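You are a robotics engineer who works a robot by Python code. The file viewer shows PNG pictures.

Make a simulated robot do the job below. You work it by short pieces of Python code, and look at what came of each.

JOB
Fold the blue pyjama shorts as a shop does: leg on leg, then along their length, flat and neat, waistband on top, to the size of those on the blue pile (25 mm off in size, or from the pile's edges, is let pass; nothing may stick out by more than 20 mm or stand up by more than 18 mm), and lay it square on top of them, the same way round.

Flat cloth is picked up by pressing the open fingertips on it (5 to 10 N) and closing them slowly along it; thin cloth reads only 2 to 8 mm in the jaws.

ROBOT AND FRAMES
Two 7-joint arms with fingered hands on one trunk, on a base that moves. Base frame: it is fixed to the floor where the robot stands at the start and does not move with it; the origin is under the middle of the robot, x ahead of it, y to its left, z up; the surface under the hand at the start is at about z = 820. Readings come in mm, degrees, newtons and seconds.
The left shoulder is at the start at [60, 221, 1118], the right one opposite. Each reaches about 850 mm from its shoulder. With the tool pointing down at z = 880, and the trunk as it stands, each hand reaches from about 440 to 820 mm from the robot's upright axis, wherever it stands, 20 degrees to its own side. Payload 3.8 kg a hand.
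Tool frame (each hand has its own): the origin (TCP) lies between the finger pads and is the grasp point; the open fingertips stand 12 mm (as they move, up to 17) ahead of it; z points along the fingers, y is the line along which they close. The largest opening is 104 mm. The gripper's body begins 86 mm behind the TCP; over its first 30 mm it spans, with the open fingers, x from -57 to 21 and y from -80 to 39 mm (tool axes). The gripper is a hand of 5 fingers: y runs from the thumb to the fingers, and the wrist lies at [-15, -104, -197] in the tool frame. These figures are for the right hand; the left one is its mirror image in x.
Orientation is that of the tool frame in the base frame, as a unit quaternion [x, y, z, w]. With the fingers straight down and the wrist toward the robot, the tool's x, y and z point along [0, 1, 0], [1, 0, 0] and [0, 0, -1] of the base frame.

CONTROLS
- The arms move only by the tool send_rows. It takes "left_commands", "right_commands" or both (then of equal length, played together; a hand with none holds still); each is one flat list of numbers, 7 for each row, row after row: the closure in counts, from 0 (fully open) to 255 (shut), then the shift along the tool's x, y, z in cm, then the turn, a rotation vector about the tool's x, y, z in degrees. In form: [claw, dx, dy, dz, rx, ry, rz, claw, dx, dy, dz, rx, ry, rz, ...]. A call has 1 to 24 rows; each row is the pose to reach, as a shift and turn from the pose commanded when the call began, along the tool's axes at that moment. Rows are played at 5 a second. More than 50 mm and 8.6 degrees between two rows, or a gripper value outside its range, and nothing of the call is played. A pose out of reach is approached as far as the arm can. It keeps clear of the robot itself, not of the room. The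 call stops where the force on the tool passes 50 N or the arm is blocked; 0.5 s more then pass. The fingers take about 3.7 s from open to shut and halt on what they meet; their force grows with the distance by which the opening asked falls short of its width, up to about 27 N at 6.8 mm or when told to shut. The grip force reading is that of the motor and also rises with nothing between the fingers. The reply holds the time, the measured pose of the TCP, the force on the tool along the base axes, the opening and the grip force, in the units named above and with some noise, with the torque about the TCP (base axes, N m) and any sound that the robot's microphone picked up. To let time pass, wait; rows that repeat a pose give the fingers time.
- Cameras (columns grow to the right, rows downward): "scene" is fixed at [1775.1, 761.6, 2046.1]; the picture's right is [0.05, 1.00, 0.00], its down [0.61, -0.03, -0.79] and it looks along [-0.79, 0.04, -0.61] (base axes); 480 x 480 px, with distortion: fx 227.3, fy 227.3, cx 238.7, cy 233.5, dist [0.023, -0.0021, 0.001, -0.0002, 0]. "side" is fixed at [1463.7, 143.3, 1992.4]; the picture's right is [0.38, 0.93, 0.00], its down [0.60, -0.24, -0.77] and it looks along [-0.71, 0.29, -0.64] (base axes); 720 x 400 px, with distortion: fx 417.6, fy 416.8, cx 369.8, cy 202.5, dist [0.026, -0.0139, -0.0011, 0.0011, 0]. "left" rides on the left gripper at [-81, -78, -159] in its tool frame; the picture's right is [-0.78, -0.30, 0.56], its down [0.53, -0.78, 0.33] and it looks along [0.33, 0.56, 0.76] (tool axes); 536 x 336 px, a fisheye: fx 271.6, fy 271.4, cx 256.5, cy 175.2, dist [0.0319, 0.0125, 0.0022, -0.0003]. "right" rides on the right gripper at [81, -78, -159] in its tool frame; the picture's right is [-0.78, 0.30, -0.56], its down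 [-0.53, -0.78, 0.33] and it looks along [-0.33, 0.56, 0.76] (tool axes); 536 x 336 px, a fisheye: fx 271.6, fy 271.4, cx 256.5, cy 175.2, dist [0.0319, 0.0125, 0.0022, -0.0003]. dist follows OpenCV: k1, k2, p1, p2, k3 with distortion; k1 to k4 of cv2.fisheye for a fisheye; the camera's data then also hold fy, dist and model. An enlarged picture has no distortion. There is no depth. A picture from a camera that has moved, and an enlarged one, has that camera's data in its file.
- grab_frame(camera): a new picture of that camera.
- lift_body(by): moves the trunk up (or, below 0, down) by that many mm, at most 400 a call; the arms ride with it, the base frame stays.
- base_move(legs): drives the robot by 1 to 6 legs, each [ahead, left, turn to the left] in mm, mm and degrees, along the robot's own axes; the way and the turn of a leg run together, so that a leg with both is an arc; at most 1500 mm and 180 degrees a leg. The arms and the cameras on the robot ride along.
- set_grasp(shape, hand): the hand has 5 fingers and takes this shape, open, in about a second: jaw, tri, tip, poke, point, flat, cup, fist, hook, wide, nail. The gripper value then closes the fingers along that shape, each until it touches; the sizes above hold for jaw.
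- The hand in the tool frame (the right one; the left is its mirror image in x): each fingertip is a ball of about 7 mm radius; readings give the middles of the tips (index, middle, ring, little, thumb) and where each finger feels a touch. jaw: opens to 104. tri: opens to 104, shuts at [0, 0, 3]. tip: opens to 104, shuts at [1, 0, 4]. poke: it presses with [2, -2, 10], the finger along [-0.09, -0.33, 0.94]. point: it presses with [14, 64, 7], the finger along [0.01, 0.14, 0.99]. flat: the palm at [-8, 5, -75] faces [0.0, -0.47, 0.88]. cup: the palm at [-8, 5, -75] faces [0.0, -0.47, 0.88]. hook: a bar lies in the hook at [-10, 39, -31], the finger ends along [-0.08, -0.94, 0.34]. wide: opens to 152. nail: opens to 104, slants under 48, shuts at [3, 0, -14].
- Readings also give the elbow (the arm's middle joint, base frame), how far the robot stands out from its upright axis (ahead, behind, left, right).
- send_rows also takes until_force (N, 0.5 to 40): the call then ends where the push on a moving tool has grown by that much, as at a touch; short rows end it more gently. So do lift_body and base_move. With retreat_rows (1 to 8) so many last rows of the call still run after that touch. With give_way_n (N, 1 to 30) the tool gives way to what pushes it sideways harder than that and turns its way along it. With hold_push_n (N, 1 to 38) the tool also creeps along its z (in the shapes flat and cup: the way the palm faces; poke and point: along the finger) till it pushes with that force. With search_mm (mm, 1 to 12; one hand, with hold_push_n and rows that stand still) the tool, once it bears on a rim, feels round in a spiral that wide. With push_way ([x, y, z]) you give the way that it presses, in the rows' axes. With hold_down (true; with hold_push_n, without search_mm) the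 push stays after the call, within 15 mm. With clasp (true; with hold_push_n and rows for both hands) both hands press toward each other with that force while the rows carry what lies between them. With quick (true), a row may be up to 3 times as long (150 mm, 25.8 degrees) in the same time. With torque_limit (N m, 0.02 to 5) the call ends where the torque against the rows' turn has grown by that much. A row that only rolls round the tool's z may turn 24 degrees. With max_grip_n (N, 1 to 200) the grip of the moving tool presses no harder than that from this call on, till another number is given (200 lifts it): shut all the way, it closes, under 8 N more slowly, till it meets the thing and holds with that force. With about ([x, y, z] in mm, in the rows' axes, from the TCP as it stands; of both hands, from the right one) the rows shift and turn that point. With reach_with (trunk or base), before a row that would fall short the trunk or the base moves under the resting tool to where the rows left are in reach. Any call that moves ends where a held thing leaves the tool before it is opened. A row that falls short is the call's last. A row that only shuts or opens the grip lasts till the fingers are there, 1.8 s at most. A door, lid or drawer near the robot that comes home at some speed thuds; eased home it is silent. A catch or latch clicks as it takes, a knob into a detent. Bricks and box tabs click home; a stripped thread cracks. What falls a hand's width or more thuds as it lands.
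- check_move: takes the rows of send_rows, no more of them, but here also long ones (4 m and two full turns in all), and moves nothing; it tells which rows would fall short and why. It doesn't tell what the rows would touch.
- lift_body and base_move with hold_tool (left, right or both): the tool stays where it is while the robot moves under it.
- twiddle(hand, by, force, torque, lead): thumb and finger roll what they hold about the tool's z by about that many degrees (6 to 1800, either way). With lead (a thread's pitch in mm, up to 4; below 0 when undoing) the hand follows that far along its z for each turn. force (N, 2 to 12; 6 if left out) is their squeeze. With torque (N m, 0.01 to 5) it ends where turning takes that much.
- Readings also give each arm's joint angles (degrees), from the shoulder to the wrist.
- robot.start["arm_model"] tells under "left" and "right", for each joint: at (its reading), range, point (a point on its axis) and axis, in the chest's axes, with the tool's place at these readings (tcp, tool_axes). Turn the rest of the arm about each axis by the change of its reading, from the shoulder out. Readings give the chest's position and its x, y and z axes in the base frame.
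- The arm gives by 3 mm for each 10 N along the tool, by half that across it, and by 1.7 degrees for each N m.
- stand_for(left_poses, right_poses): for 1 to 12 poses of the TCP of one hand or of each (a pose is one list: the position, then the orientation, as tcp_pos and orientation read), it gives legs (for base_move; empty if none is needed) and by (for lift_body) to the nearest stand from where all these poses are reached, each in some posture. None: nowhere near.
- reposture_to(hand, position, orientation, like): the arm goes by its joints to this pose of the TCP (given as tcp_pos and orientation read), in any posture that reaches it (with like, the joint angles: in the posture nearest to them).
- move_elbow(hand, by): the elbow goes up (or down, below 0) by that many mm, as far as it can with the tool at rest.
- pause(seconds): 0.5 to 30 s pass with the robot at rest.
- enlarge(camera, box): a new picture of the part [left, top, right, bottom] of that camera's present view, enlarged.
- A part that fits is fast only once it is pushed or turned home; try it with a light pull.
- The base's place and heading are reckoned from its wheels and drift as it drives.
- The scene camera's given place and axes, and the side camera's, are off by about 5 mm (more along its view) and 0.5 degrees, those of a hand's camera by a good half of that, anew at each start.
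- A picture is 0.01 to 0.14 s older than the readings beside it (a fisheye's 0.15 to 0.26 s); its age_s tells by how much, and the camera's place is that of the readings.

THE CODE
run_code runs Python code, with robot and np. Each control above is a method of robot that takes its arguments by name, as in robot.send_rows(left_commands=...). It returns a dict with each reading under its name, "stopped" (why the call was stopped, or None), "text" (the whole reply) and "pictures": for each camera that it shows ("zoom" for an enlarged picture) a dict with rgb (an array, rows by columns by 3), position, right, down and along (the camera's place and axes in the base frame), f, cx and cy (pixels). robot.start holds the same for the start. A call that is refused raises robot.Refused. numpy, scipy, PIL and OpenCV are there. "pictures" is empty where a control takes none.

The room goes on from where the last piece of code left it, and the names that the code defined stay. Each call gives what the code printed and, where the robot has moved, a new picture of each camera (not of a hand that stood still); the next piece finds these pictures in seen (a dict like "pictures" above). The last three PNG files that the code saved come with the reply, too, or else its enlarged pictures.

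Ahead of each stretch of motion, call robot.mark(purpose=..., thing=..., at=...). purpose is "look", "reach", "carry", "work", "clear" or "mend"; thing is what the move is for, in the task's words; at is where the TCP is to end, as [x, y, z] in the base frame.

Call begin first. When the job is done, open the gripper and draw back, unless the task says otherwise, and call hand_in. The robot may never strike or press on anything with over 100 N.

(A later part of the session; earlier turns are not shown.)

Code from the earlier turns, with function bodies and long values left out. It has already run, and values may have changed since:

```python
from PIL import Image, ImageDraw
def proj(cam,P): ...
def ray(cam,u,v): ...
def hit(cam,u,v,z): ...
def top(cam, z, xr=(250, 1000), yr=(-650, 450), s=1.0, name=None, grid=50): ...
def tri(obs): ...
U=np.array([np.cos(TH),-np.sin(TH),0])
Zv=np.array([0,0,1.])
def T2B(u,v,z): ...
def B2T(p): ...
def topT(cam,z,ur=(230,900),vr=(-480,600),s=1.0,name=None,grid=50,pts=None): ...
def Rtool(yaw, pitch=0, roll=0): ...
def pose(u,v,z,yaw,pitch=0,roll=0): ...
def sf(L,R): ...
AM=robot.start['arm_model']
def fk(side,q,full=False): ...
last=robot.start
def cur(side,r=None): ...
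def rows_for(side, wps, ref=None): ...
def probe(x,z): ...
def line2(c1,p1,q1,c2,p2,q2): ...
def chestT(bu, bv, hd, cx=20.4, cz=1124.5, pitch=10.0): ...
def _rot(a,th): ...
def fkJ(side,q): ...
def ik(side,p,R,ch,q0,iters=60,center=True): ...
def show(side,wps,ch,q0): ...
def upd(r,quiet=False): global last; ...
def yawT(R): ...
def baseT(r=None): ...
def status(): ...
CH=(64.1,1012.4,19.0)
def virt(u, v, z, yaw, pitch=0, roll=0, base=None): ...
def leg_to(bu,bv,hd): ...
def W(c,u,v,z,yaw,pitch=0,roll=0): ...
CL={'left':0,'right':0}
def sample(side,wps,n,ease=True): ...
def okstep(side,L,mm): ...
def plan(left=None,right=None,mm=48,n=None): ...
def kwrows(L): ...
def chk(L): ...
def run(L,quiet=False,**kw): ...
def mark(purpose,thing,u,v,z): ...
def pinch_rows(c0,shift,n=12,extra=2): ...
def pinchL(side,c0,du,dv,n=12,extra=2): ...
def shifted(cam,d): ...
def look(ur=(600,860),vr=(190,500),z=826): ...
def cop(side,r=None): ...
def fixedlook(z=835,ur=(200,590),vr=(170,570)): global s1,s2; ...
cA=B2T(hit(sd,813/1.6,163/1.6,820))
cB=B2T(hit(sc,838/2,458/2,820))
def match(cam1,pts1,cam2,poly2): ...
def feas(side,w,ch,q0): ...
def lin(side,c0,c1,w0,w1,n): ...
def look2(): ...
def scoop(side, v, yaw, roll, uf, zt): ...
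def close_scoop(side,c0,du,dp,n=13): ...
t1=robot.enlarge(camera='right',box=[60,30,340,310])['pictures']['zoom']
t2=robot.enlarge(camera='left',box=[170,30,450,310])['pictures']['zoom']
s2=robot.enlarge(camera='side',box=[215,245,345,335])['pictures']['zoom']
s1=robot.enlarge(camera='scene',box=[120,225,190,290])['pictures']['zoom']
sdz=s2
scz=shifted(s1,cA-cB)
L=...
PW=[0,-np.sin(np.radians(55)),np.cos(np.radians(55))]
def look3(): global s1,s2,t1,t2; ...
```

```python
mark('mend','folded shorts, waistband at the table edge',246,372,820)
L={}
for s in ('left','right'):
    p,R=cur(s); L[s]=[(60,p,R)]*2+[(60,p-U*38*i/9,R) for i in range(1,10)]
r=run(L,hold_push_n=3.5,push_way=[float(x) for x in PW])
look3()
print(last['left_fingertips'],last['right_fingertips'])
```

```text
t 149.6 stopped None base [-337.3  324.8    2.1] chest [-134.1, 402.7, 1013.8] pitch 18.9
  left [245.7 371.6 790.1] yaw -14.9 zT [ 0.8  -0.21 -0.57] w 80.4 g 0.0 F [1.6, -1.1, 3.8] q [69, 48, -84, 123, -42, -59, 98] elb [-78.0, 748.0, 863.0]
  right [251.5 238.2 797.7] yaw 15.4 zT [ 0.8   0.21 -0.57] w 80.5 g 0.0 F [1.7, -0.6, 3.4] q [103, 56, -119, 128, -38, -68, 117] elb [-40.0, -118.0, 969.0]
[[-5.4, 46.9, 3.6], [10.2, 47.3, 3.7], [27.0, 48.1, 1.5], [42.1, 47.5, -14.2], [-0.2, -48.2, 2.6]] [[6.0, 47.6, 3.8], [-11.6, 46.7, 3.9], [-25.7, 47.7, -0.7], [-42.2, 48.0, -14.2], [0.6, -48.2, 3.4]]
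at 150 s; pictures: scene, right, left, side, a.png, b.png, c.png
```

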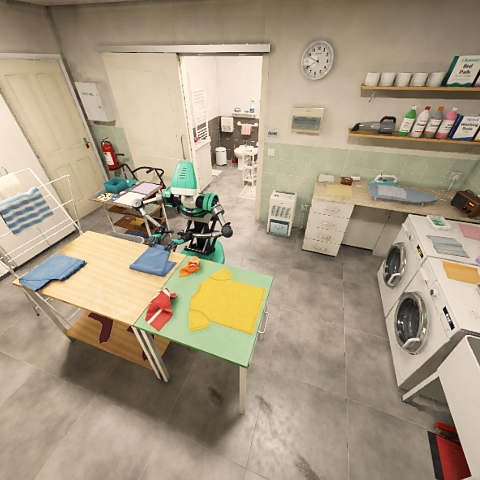

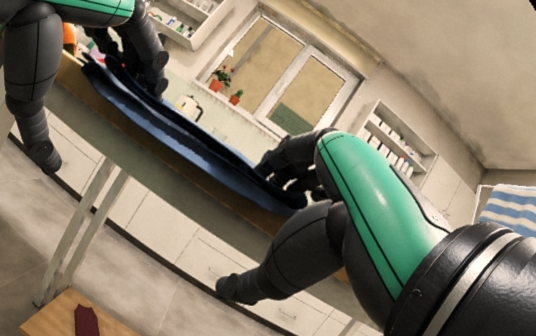

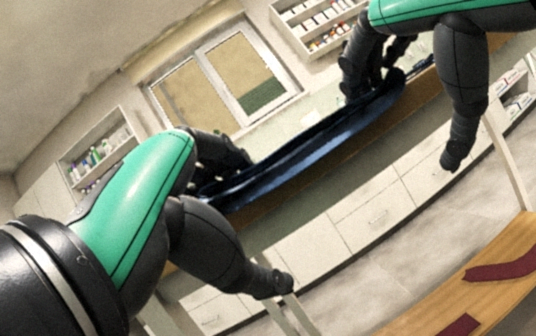

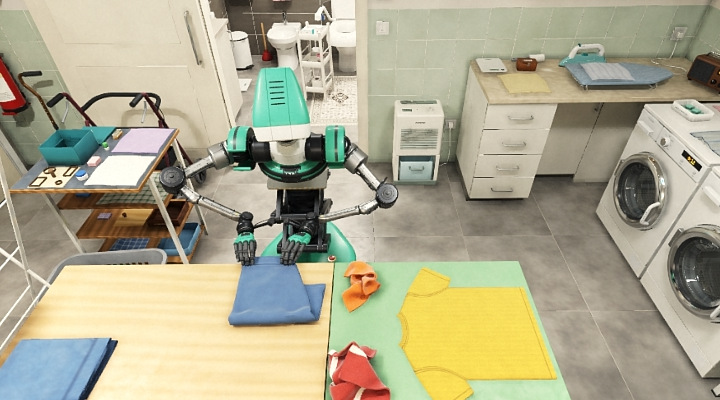

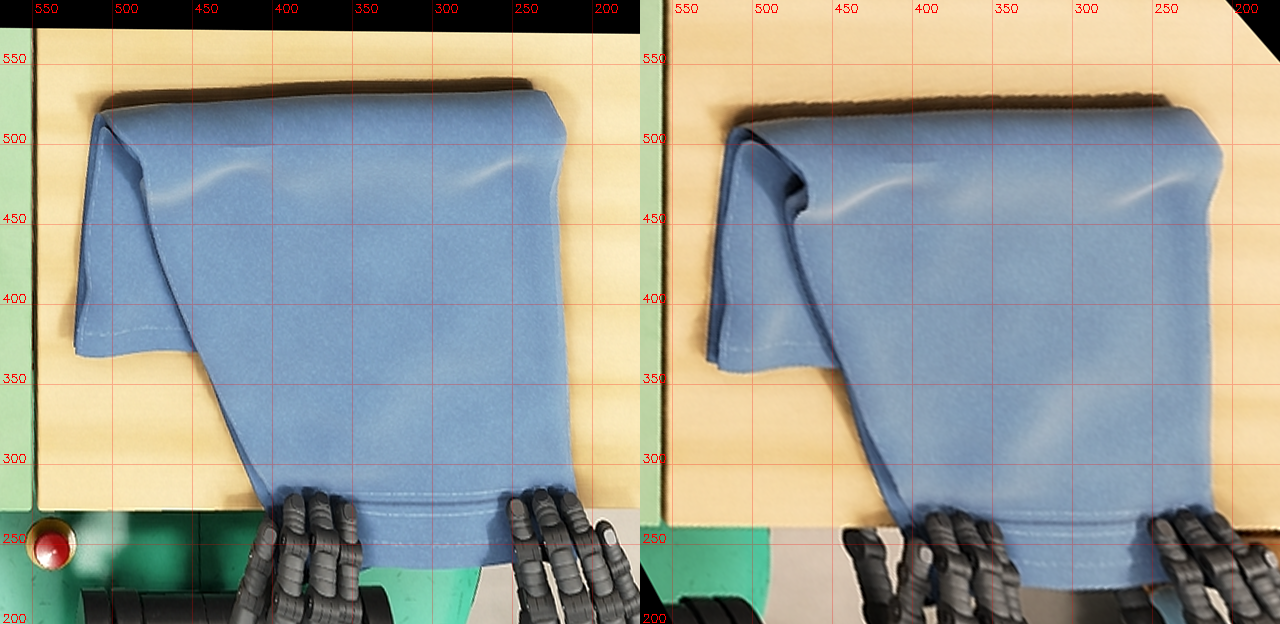

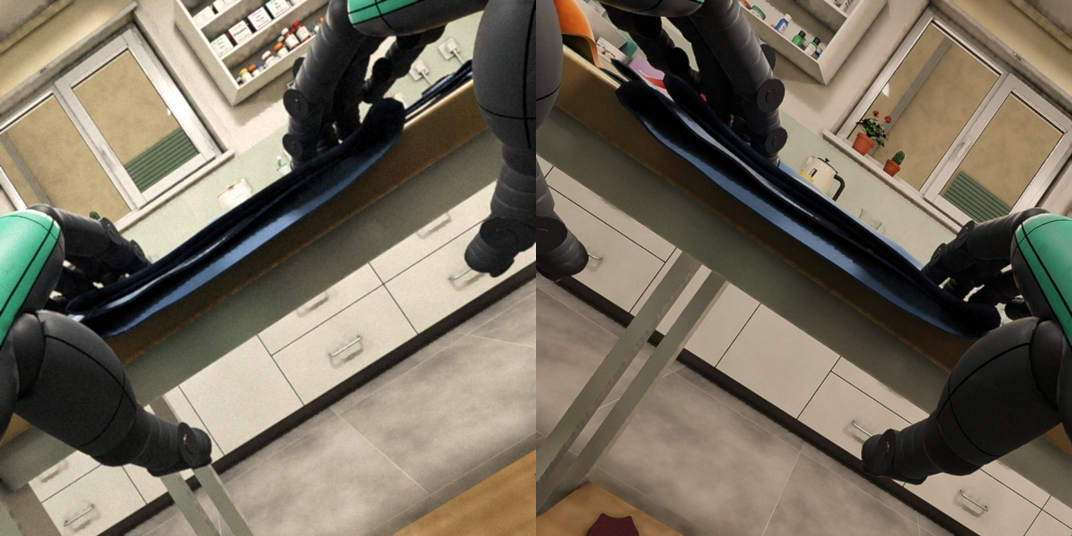

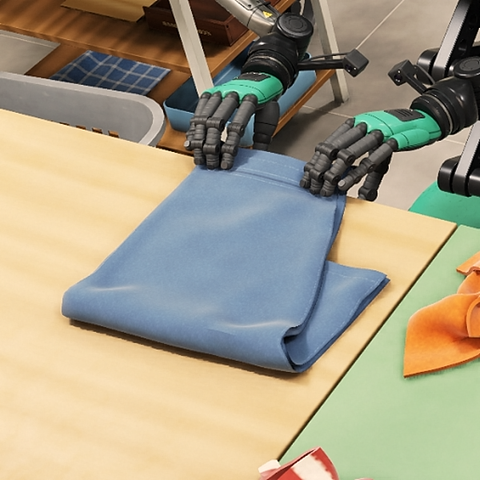

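```python
L={}
for s,yaw in (('left',-15),('right',15)):
    p,R=cur(s); f0=p+R@np.array([0,47,3.7]); t0=B2T(f0); out=[]
    for i in range(1,18):
        f=min(1,i/15); c=round(60+195*f); a=47+(11-47)*f
        uf=t0[0]+(258-t0[0])*min(1,i/11); zf=t0[2]+(-0.7 if i<8 else 1.5*min(1,(i-7)/5))
        out.append((c,T2B(uf,t0[1],zf)-R@np.array([0,a,3.7]),R))
    L[s]=out
if chk(L): run(L)
look3(); print(last['left_fingertips'],last['right_fingertips'])
```

```text
17 rows: every row is in reach
t 153.5 stopped None base [-337.4  324.7    2.1] chest [-134.8, 403.0, 1014.0] pitch 18.9
  left [248.  365.7 822. ] yaw -15.2 zT [ 0.8  -0.21 -0.56] w 17.4 g 0.1 F [0.1, -1.0, 3.6] q [71, 47, -82, 126, -36, -60, 93] elb [-71.0, 747.0, 870.0]
  right [248.2 244.4 828.9] yaw 15.7 zT [ 0.8   0.21 -0.57] w 0.0 g 26.7 F [0.8, 0.6, 3.7] q [106, 58, -116, 131, -33, -67, 113] elb [-43.0, -121.0, 978.0]
[[-6.2, 45.3, 4.2], [11.8, 8.9, 4.9], [27.8, 3.9, 1.5], [41.4, 1.6, -12.0], [0.2, -7.9, 4.1]] [[5.8, 7.1, 4.7], [-12.4, 6.8, 4.9], [-27.7, 1.1, 0.9], [-42.3, 0.7, -11.0], [-0.6, -11.8, 3.2]]
at 154 s; pictures: scene, right, left, side, a.png, b.png, c.png
```

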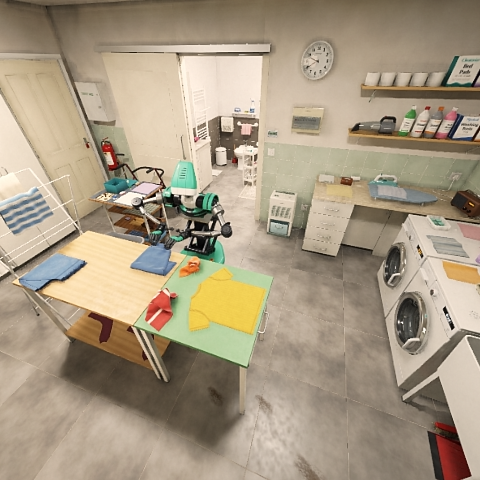

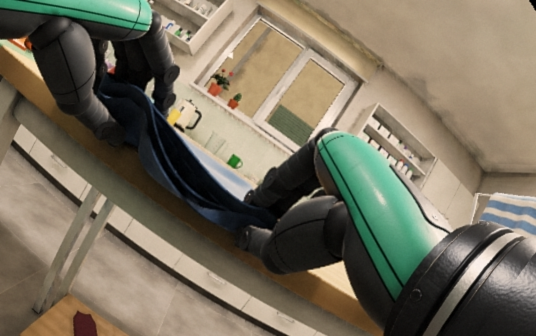

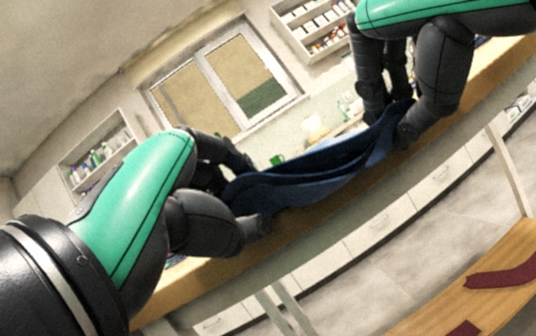

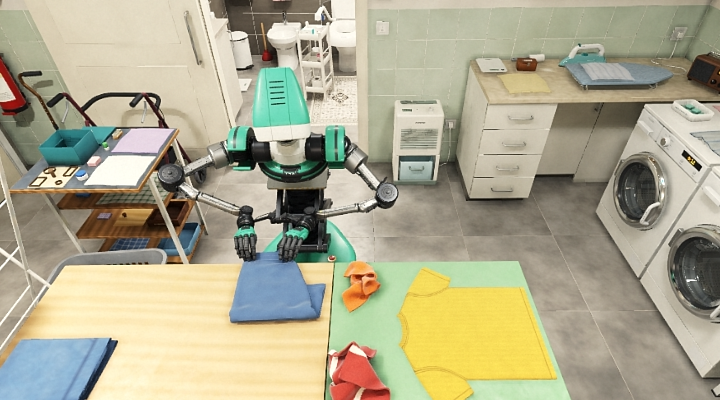

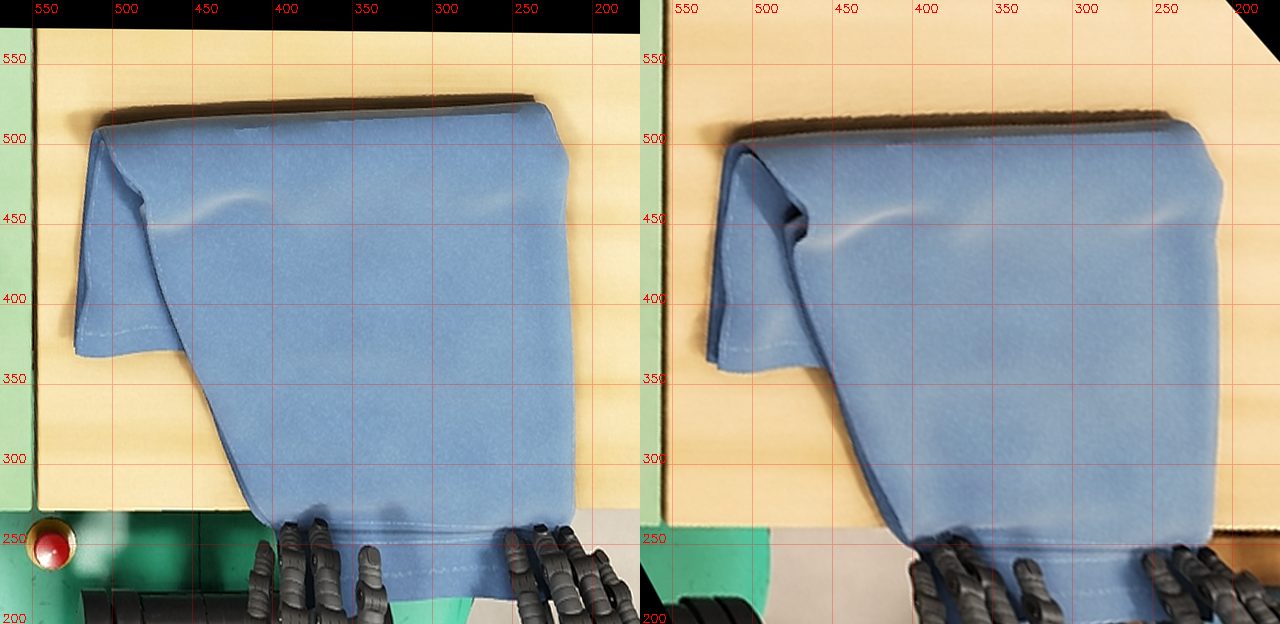

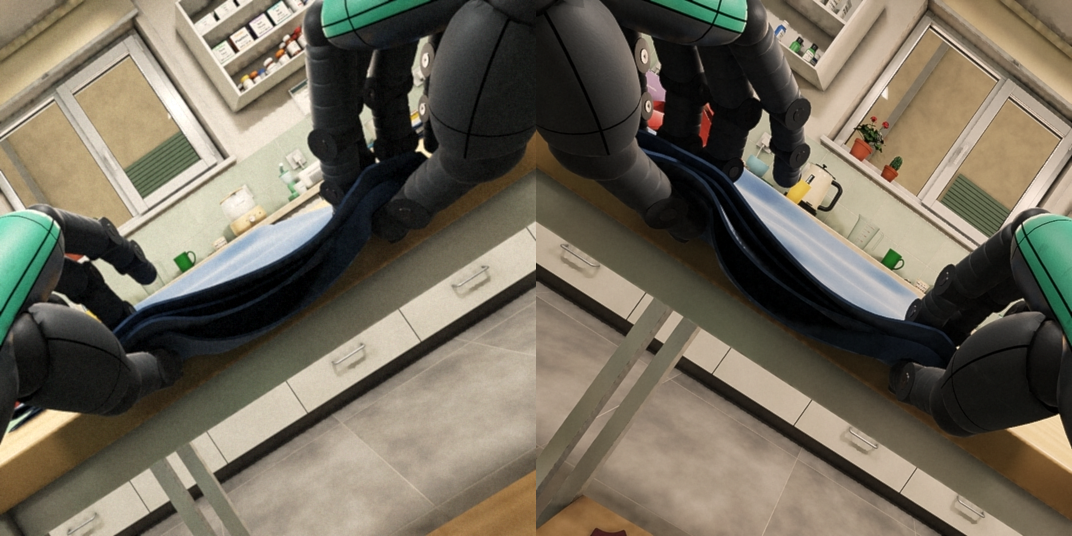

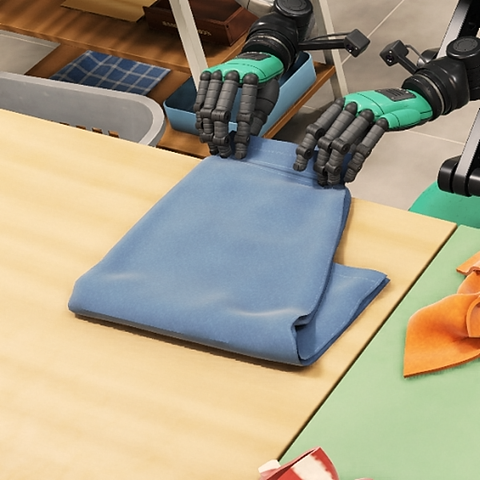

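```python
pl,Rl=cur('left'); pr,Rr=cur('right')
L={'left':[(c,pl+Zv*6,Rl) for c in (255,215,215,255,255,255)],'right':[(255,pr+Zv*6,Rr)]*6}
r=run(L); print(last['left_fingertips'],last['right_fingertips'])
t1=robot.enlarge(camera='right',box=[60,30,340,310])['pictures']['zoom']; t2=robot.enlarge(camera='left',box=[170,30,450,310])['pictures']['zoom']
```

```text
t 159.1 stopped None base [-337.4  324.7    2.1] chest [-134.6, 402.8, 1014.6] pitch 18.9
  left [248.  366.7 826. ] yaw -15.0 zT [ 0.79 -0.22 -0.57] w 0.0 g 26.8 F [-0.9, -0.1, 2.3] q [72, 48, -81, 126, -34, -60, 92] elb [-72.0, 749.0, 873.0]
  right [248.3 243.  833.6] yaw 15.6 zT [ 0.79  0.21 -0.57] w 0.0 g 27.0 F [0.6, 0.4, 1.4] q [107, 58, -117, 132, -32, -67, 113] elb [-44.0, -123.0, 983.0]
[[-6.5, 7.1, 5.0], [10.2, 4.6, 5.0], [27.4, 0.5, -0.2], [42.6, 2.5, -12.0], [0.0, -9.2, 4.6]] [[5.8, 7.1, 4.7], [-12.6, 7.2, 4.3], [-27.9, 0.7, 0.5], [-42.3, 0.7, -11.0], [0.2, -9.1, 3.3]]
at 159 s; pictures: scene, right, left, side, 312_zoom.png, 313_zoom.png
```

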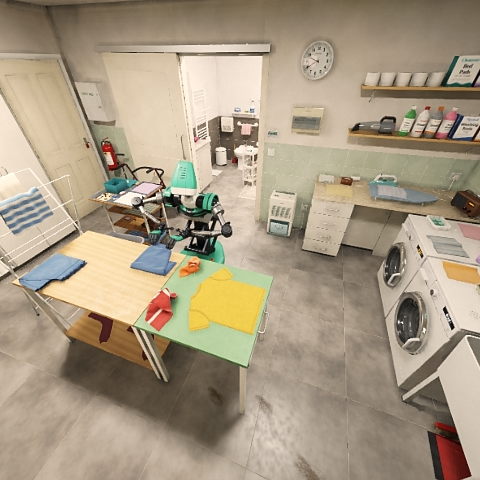

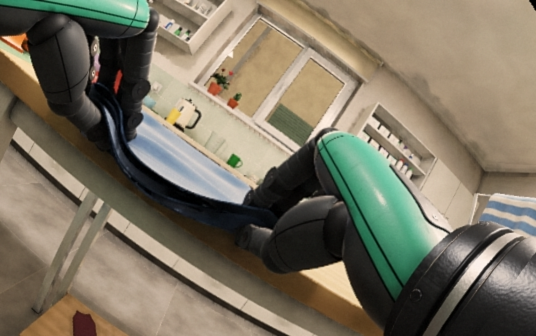

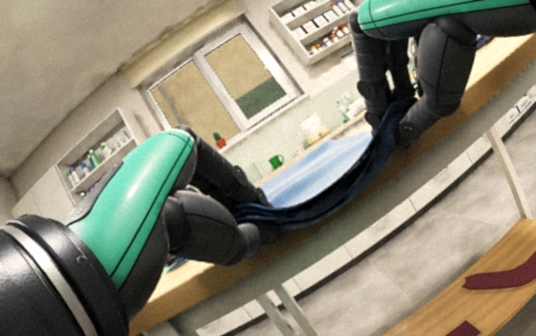

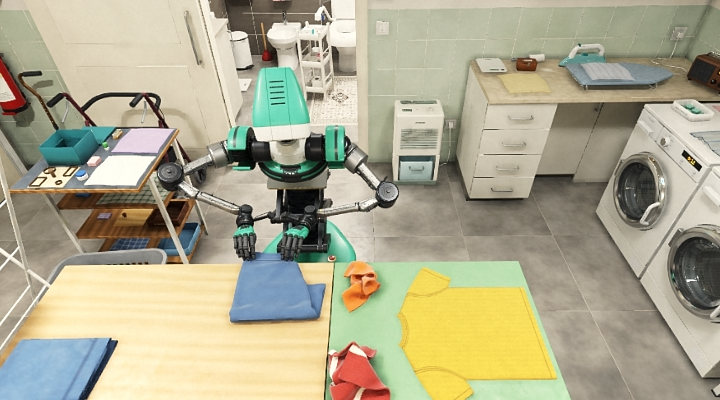

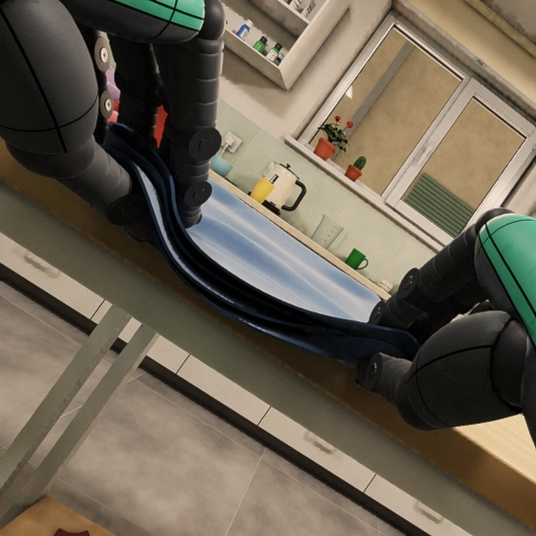

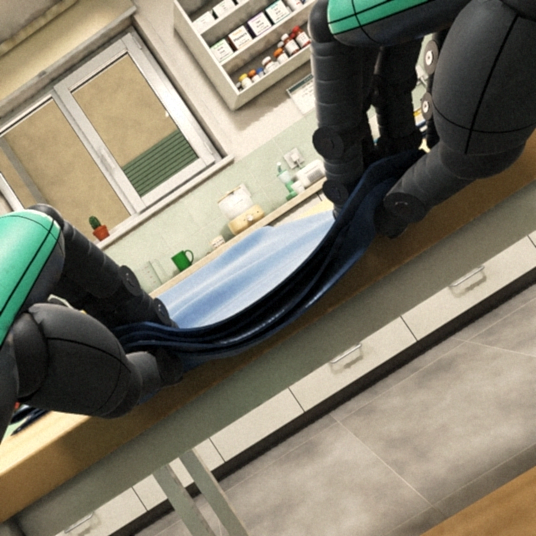

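```python
mark('mend','folded shorts, re-lay the waist flap',300,372,940)
L=plan(left=[W(255,256,370,865,-15,55,0),W(255,298,372,940,-15,52,0)],right=[W(255,254,240,872,15,55,0),W(255,292,239,947,15,52,0)],mm=16)
if chk(L): run(L)
look3(); print(last['left_fingertips'],last['right_fingertips'])
```

```text
10 rows: every row is in reach
t 161.6 stopped None base [-337.4  324.7    2.1] chest [-133.2, 402.4, 1013.3] pitch 19.0
  left [298.5 369.8 939.7] yaw -15.2 zT [ 0.76 -0.21 -0.61] w 0.0 g 26.7 F [-1.1, -4.1, -0.2] q [88, 46, -73, 123, -4, -58, 78] elb [-35.0, 744.0, 930.0]
  right [292.6 240.8 946.2] yaw 15.0 zT [ 0.76  0.21 -0.62] w 0.0 g 26.8 F [2.1, 3.4, -0.9] q [124, 60, -109, 130, -2, -55, 100] elb [-52.0, -127.0, 1037.0]
[[-6.5, 7.1, 5.0], [11.7, 5.6, 3.7], [27.4, 0.5, -0.2], [42.6, 2.5, -12.0], [0.0, -9.2, 4.6]] [[5.8, 7.1, 4.7], [-12.9, 6.6, 5.1], [-27.4, -0.2, -0.2], [-42.3, 0.7, -11.0], [0.3, -7.8, 2.7]]
at 162 s; pictures: scene, right, left, side, a.png, b.png, c.png
```

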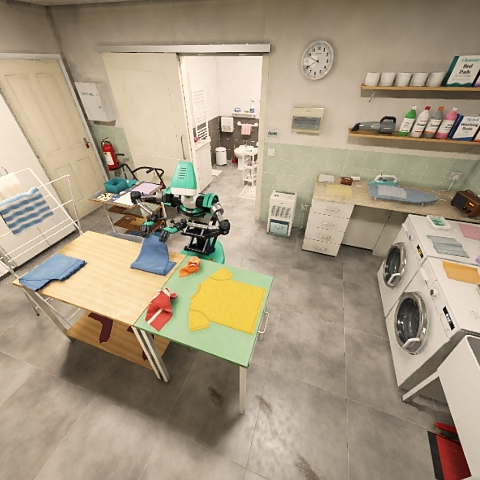

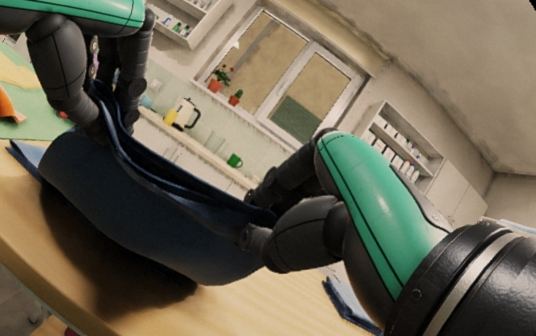

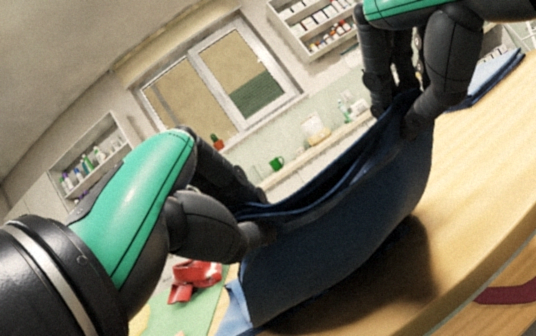

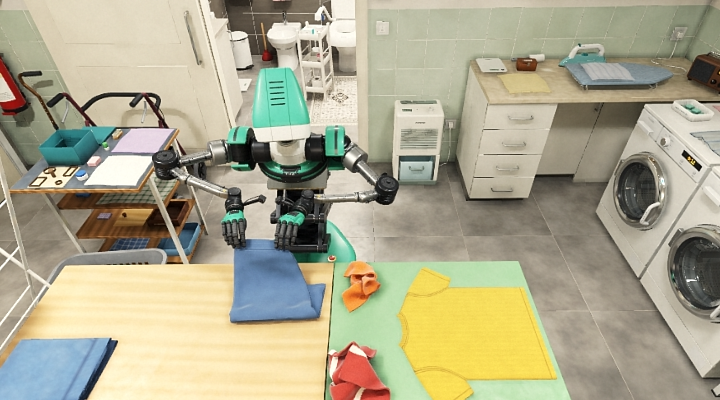

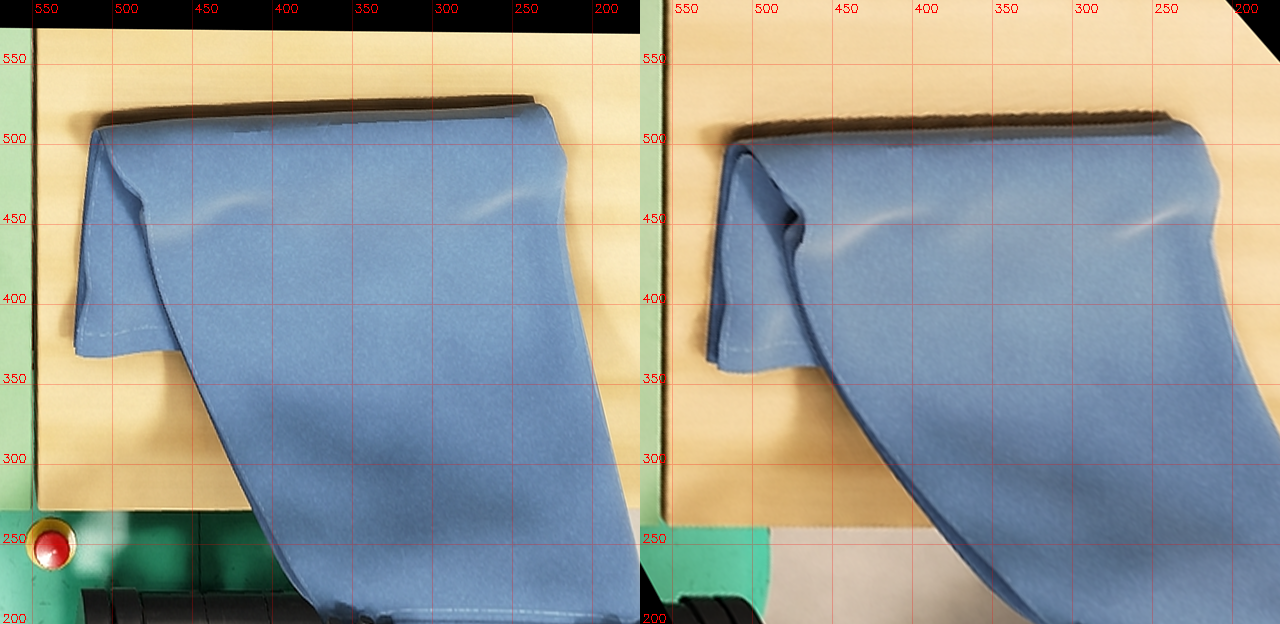

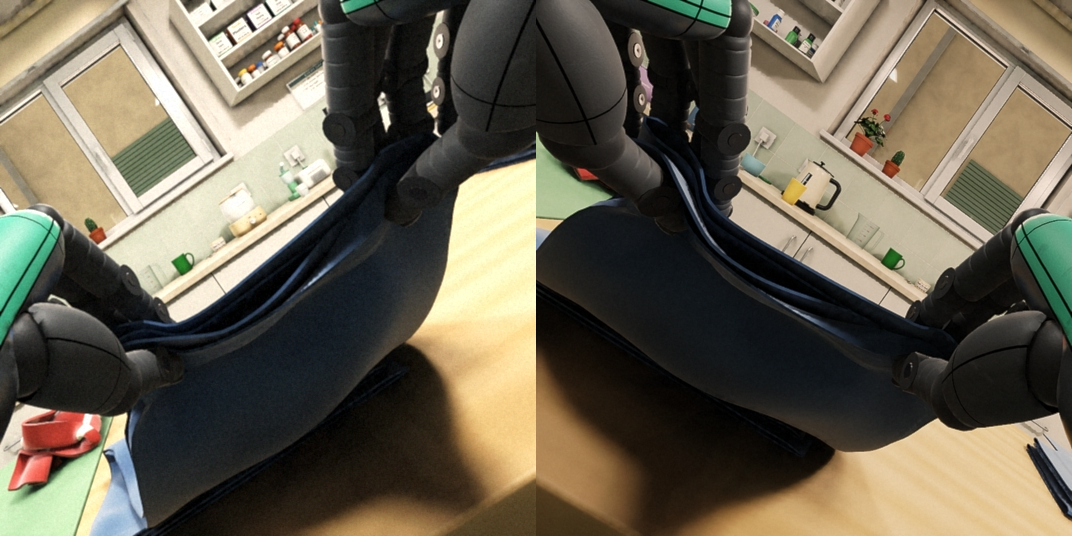

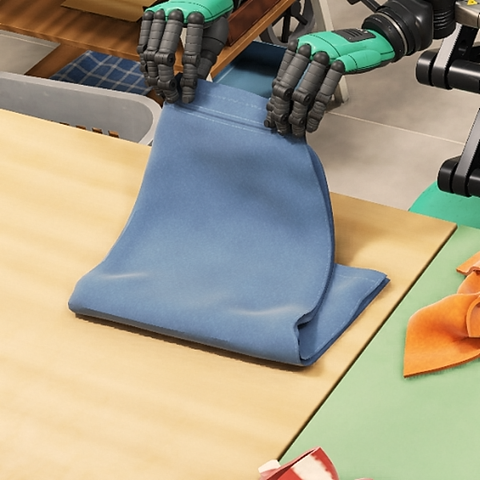

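```python
status()
import inspect
look3()
```

```text
t 161.6 stopped None base [-337.4  324.7    2.1] chest [-133.2, 402.4, 1013.3] pitch 19.0
  left [298.5 369.8 939.7] yaw -15.2 zT [ 0.76 -0.21 -0.61] w 0.0 g 26.7 F [-1.1, -4.1, -0.2] q [88, 46, -73, 123, -4, -58, 78] elb [-35.0, 744.0, 930.0]
  right [292.6 240.8 946.2] yaw 15.0 zT [ 0.76  0.21 -0.62] w 0.0 g 26.8 F [2.1, 3.4, -0.9] q [124, 60, -109, 130, -2, -55, 100] elb [-52.0, -127.0, 1037.0]
at 162 s; pictures: a.png, b.png, c.png
```

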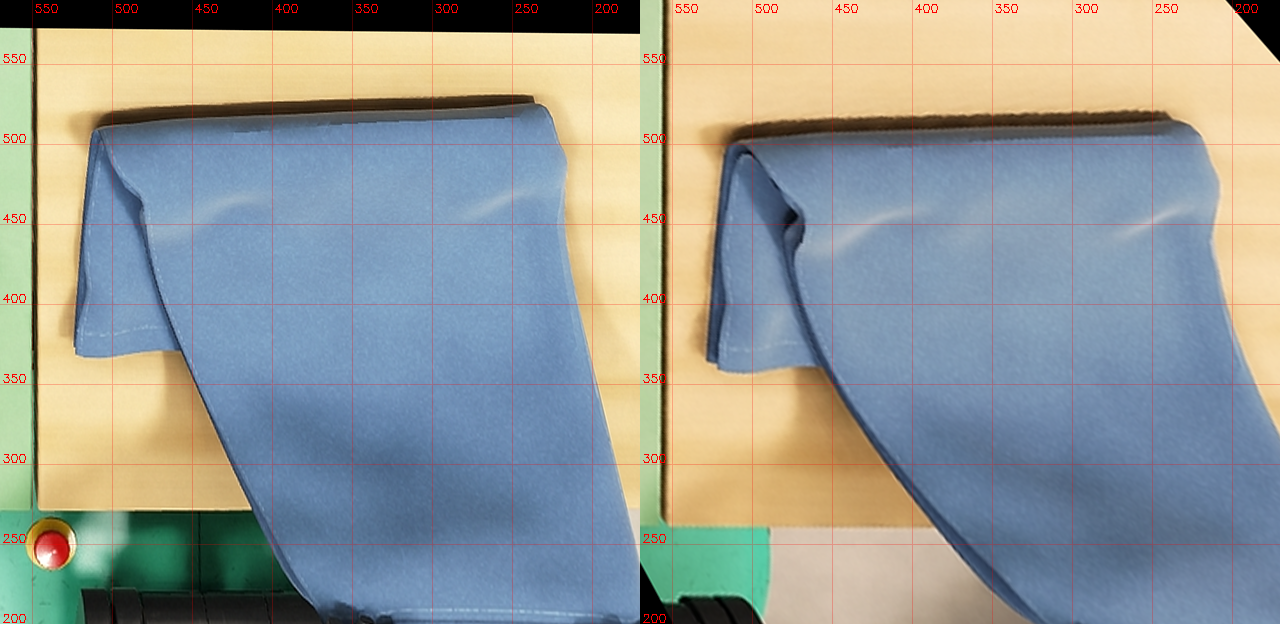

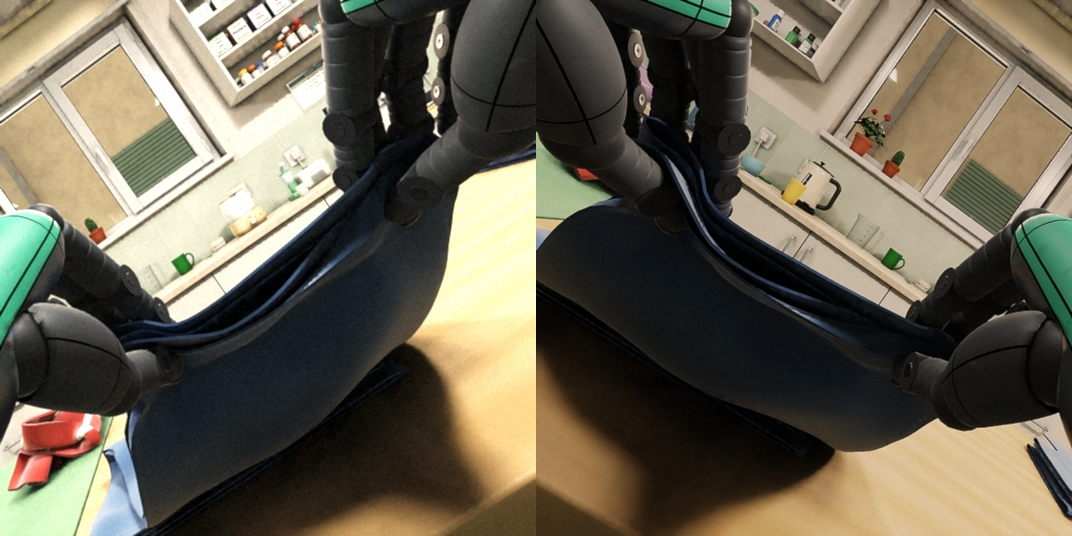

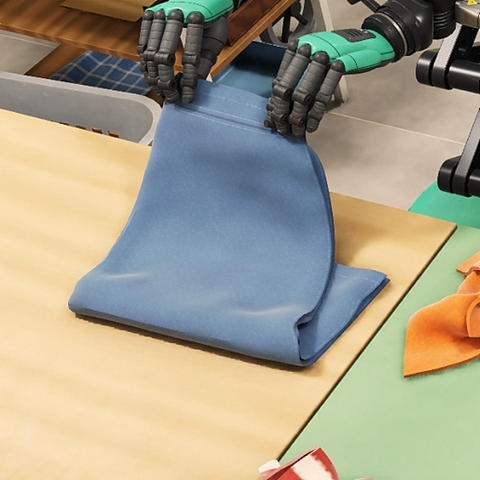

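```python
from PIL import Image
s=robot.grab_frame(camera='side')['pictures']['side']; sc=robot.grab_frame(camera='scene')['pictures']['scene']
Image.fromarray(s['rgb']).resize((1440,800),Image.LANCZOS).save('a.png')
Image.fromarray(sc['rgb']).resize((960,960),Image.LANCZOS).save('b.png')
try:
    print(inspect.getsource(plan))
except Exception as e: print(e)
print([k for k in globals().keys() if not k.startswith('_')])
print(CH, CL)
```

```text
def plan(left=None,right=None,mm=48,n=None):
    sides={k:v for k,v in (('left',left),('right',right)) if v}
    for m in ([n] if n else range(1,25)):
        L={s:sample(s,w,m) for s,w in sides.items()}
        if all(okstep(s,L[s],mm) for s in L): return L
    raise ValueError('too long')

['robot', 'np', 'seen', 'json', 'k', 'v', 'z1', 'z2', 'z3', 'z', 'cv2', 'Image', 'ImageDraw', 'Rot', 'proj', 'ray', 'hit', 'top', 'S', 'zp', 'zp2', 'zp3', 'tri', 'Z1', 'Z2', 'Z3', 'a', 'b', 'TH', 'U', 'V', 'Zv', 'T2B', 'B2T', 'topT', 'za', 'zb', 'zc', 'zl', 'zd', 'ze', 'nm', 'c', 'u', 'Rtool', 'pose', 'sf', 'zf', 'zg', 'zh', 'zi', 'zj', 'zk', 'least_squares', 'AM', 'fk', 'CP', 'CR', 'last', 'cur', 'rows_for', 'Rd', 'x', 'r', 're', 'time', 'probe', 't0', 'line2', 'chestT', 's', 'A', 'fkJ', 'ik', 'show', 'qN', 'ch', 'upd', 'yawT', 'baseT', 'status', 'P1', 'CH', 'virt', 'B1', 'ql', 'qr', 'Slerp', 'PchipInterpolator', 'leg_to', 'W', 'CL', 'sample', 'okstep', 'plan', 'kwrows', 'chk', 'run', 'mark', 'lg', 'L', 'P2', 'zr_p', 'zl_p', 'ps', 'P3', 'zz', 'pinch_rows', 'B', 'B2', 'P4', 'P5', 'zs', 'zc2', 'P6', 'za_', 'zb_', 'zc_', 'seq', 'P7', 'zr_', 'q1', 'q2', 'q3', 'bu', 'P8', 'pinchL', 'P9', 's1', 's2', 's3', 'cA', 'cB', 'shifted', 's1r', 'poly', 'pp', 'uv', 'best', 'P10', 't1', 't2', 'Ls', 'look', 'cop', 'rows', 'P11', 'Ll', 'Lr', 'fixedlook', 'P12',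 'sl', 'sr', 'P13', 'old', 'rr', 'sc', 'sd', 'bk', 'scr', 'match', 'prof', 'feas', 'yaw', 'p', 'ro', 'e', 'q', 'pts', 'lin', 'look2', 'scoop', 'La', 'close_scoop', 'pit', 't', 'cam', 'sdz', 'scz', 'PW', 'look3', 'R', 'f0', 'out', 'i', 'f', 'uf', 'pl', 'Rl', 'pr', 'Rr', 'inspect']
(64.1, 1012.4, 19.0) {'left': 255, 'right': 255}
at 162 s; pictures: a.png, b.png
```

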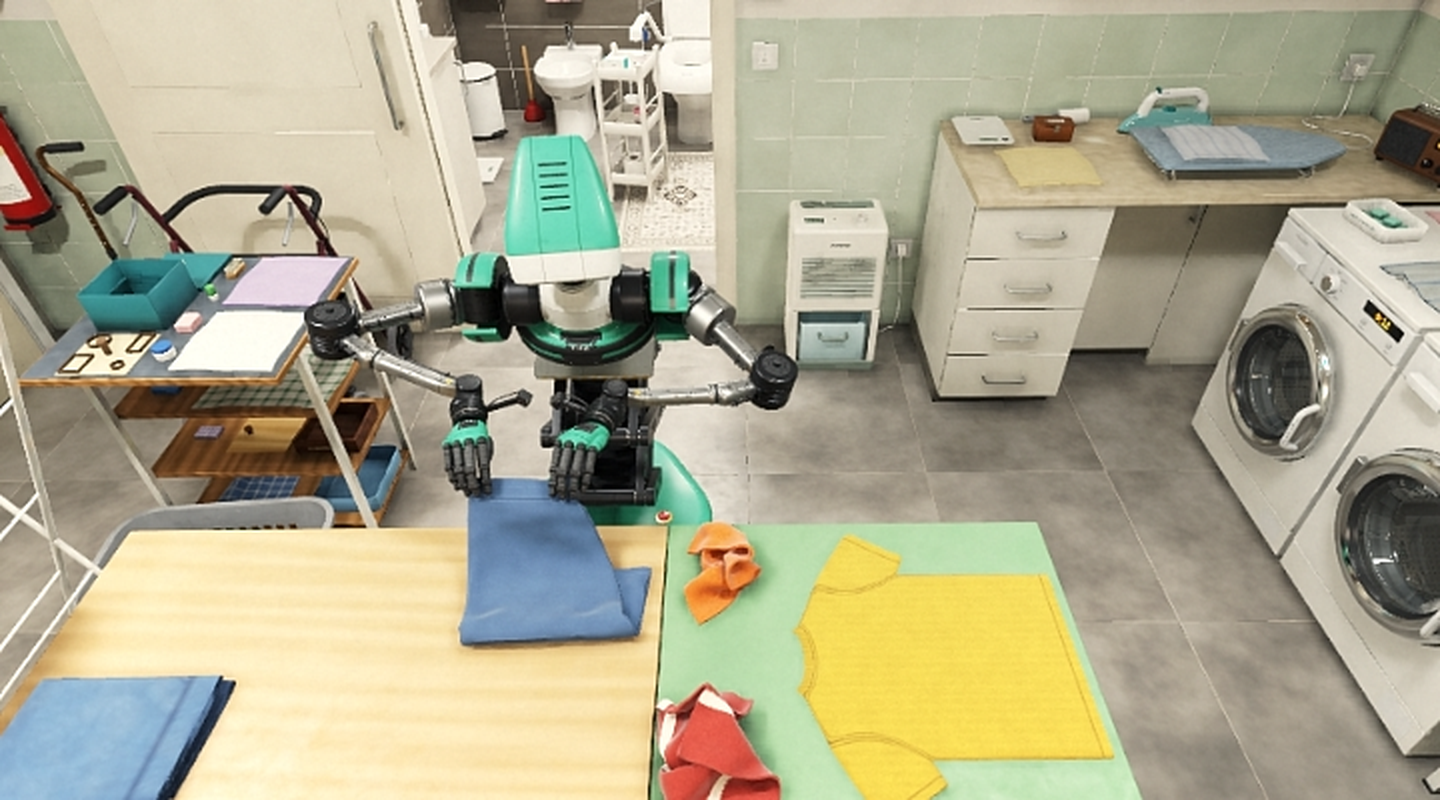

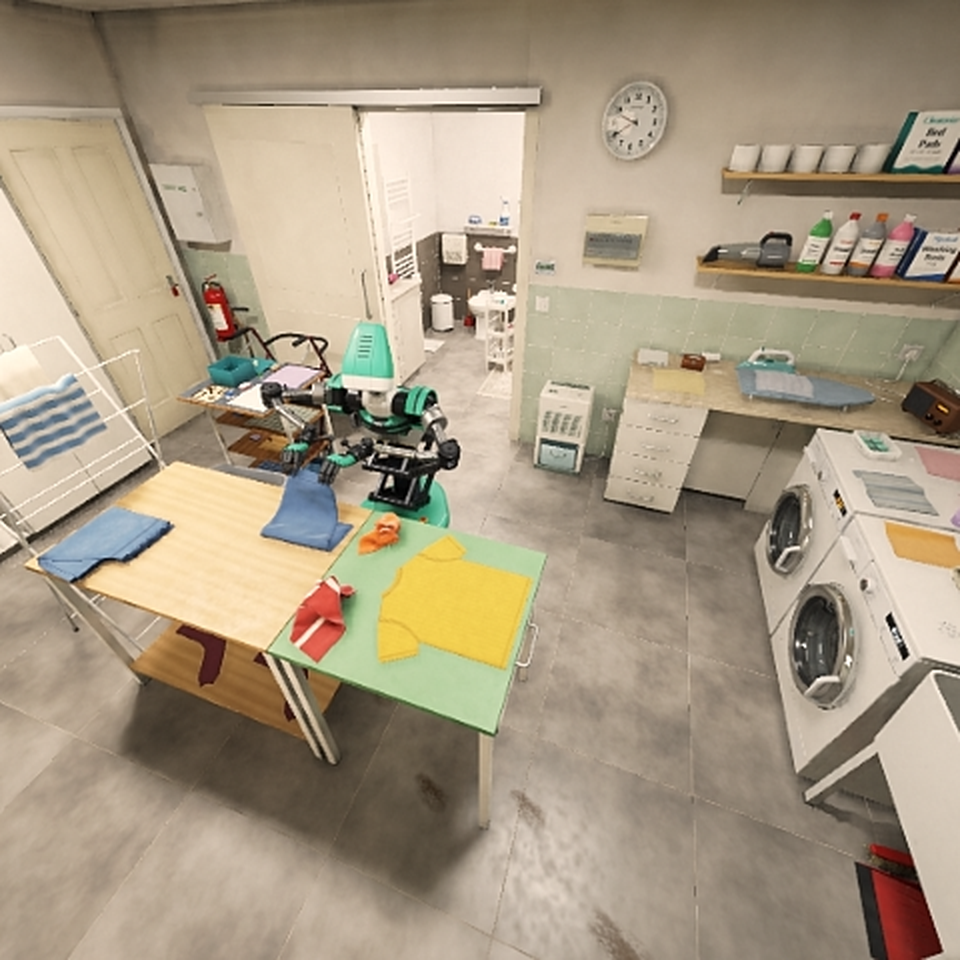

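```python
def pair(u,z,p,yl=-15,yr=15,vl=368,vr=243,du=-10,c=255,dz=5):
    return W(c,u,vl,z,yl,p),W(c,u+du,vr,z+dz,yr,p)
pts_=[pair(345,1000,52,du=-7),pair(410,1050,52,du=-8),pair(490,1075,52),pair(562,1062,52)]
L=plan(left=[p[0] for p in pts_],right=[p[1] for p in pts_],mm=30)
chk(L)
ch=chestT(*baseT(),*CH)
show('left',[(345,368,1000,-15,52),(410,368,1050,-15,52),(490,368,1075,-15,52),(562,368,1062,-15,52),(575,368,1050,-15,52)],ch,last['left_joint angles'])
print(AM['left']['range'])
```

```text
13 rows: every row is in reach
l (345, 368, 1000, -15, 52) err 0 [95, 39, -68, 112, 8, -55, 70] elb [-10, 721, 952] wr [137, 439, 1039]
l (410, 368, 1050, -15, 52) err 0 [101, 31, -66, 94, 16, -48, 61] elb [15, 686, 977] wr [202, 439, 1089]
l (490, 368, 1075, -15, 52) err 0 [107, 19, -66, 67, 23, -35, 50] elb [38, 631, 1003] wr [282, 439, 1114]
l (562, 368, 1062, -15, 52) err 0 [114, 2, -71, 28, 44, -16, 30] elb [47, 540, 1034] wr [354, 439, 1101]
l (575, 368, 1050, -15, 52) err 4 [115, -7, -63, 11, 64, -11, 1] elb [42, 498, 1041] wr [363, 439, 1087]
[[-66.0, 170.0], [-23.0, 147.0], [-147.0, 147.0], [2.0, 144.0], [-164.0, 164.0], [-115.0, 115.0], [-172.0, 172.0]]
at 162 s; pictures: scene, side
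```

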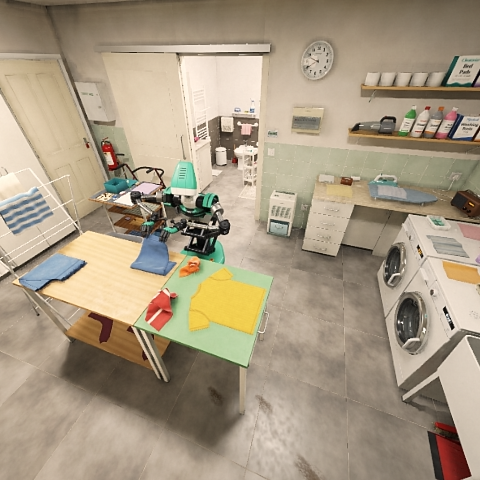

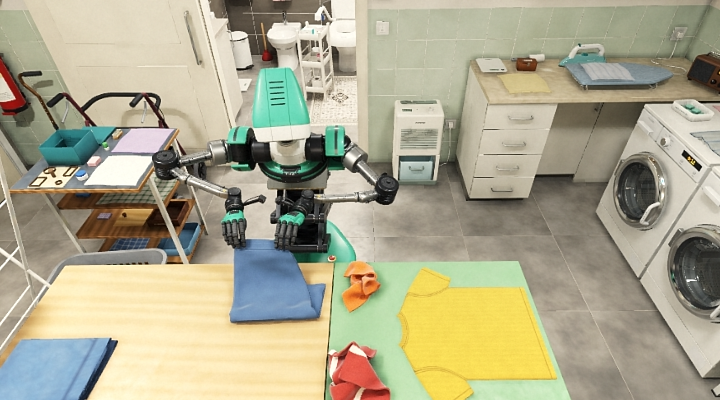

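```python
def pair2(u,z,p,yl=-15,yr=15,vl=368,vr=243,off=10,c=255,ctr=(540,830)):
    d=np.array([u-ctr[0],z-ctr[1]],float); d/=np.linalg.norm(d)
    return W(c,u,vl,z,yl,p),W(c,u+off*d[0],vr,z+5+off*d[1],yr,p)
pts_=[pair2(350,994,52,off=7),pair2(414,1040,52,off=8),pair2(490,1064,52),pair2(556,1058,52)]
L=plan(left=[p[0] for p in pts_],right=[p[1] for p in pts_],mm=28)
if chk(L):
    mark('work','blue pyjama shorts: length fold',556,368,1058)
    run(L)
    look3()
```

```text
14 rows: every row is in reach
t 165.0 stopped None base [-337.3  324.8    2.1] chest [-133.4, 402.2, 1013.7] pitch 19.0
  left [ 557.4  369.9 1056.5] yaw -15.0 zT [ 0.76 -0.2  -0.62] w 0.0 g 26.8 F [-1.0, -2.7, -0.5] q [114, 7, -76, 37, 38, -19, 42] elb [50.0, 564.0, 1032.0]
  right [ 556.9  242.4 1072.5] yaw 14.8 zT [ 0.76  0.21 -0.62] w 0.0 g 26.3 F [1.5, 3.0, -1.4] q [129, 20, -111, 49, 37, -13, 76] elb [46.0, 43.0, 1089.0]
at 166 s; pictures: scene, right, left, side, a.png, b.png, c.png
```

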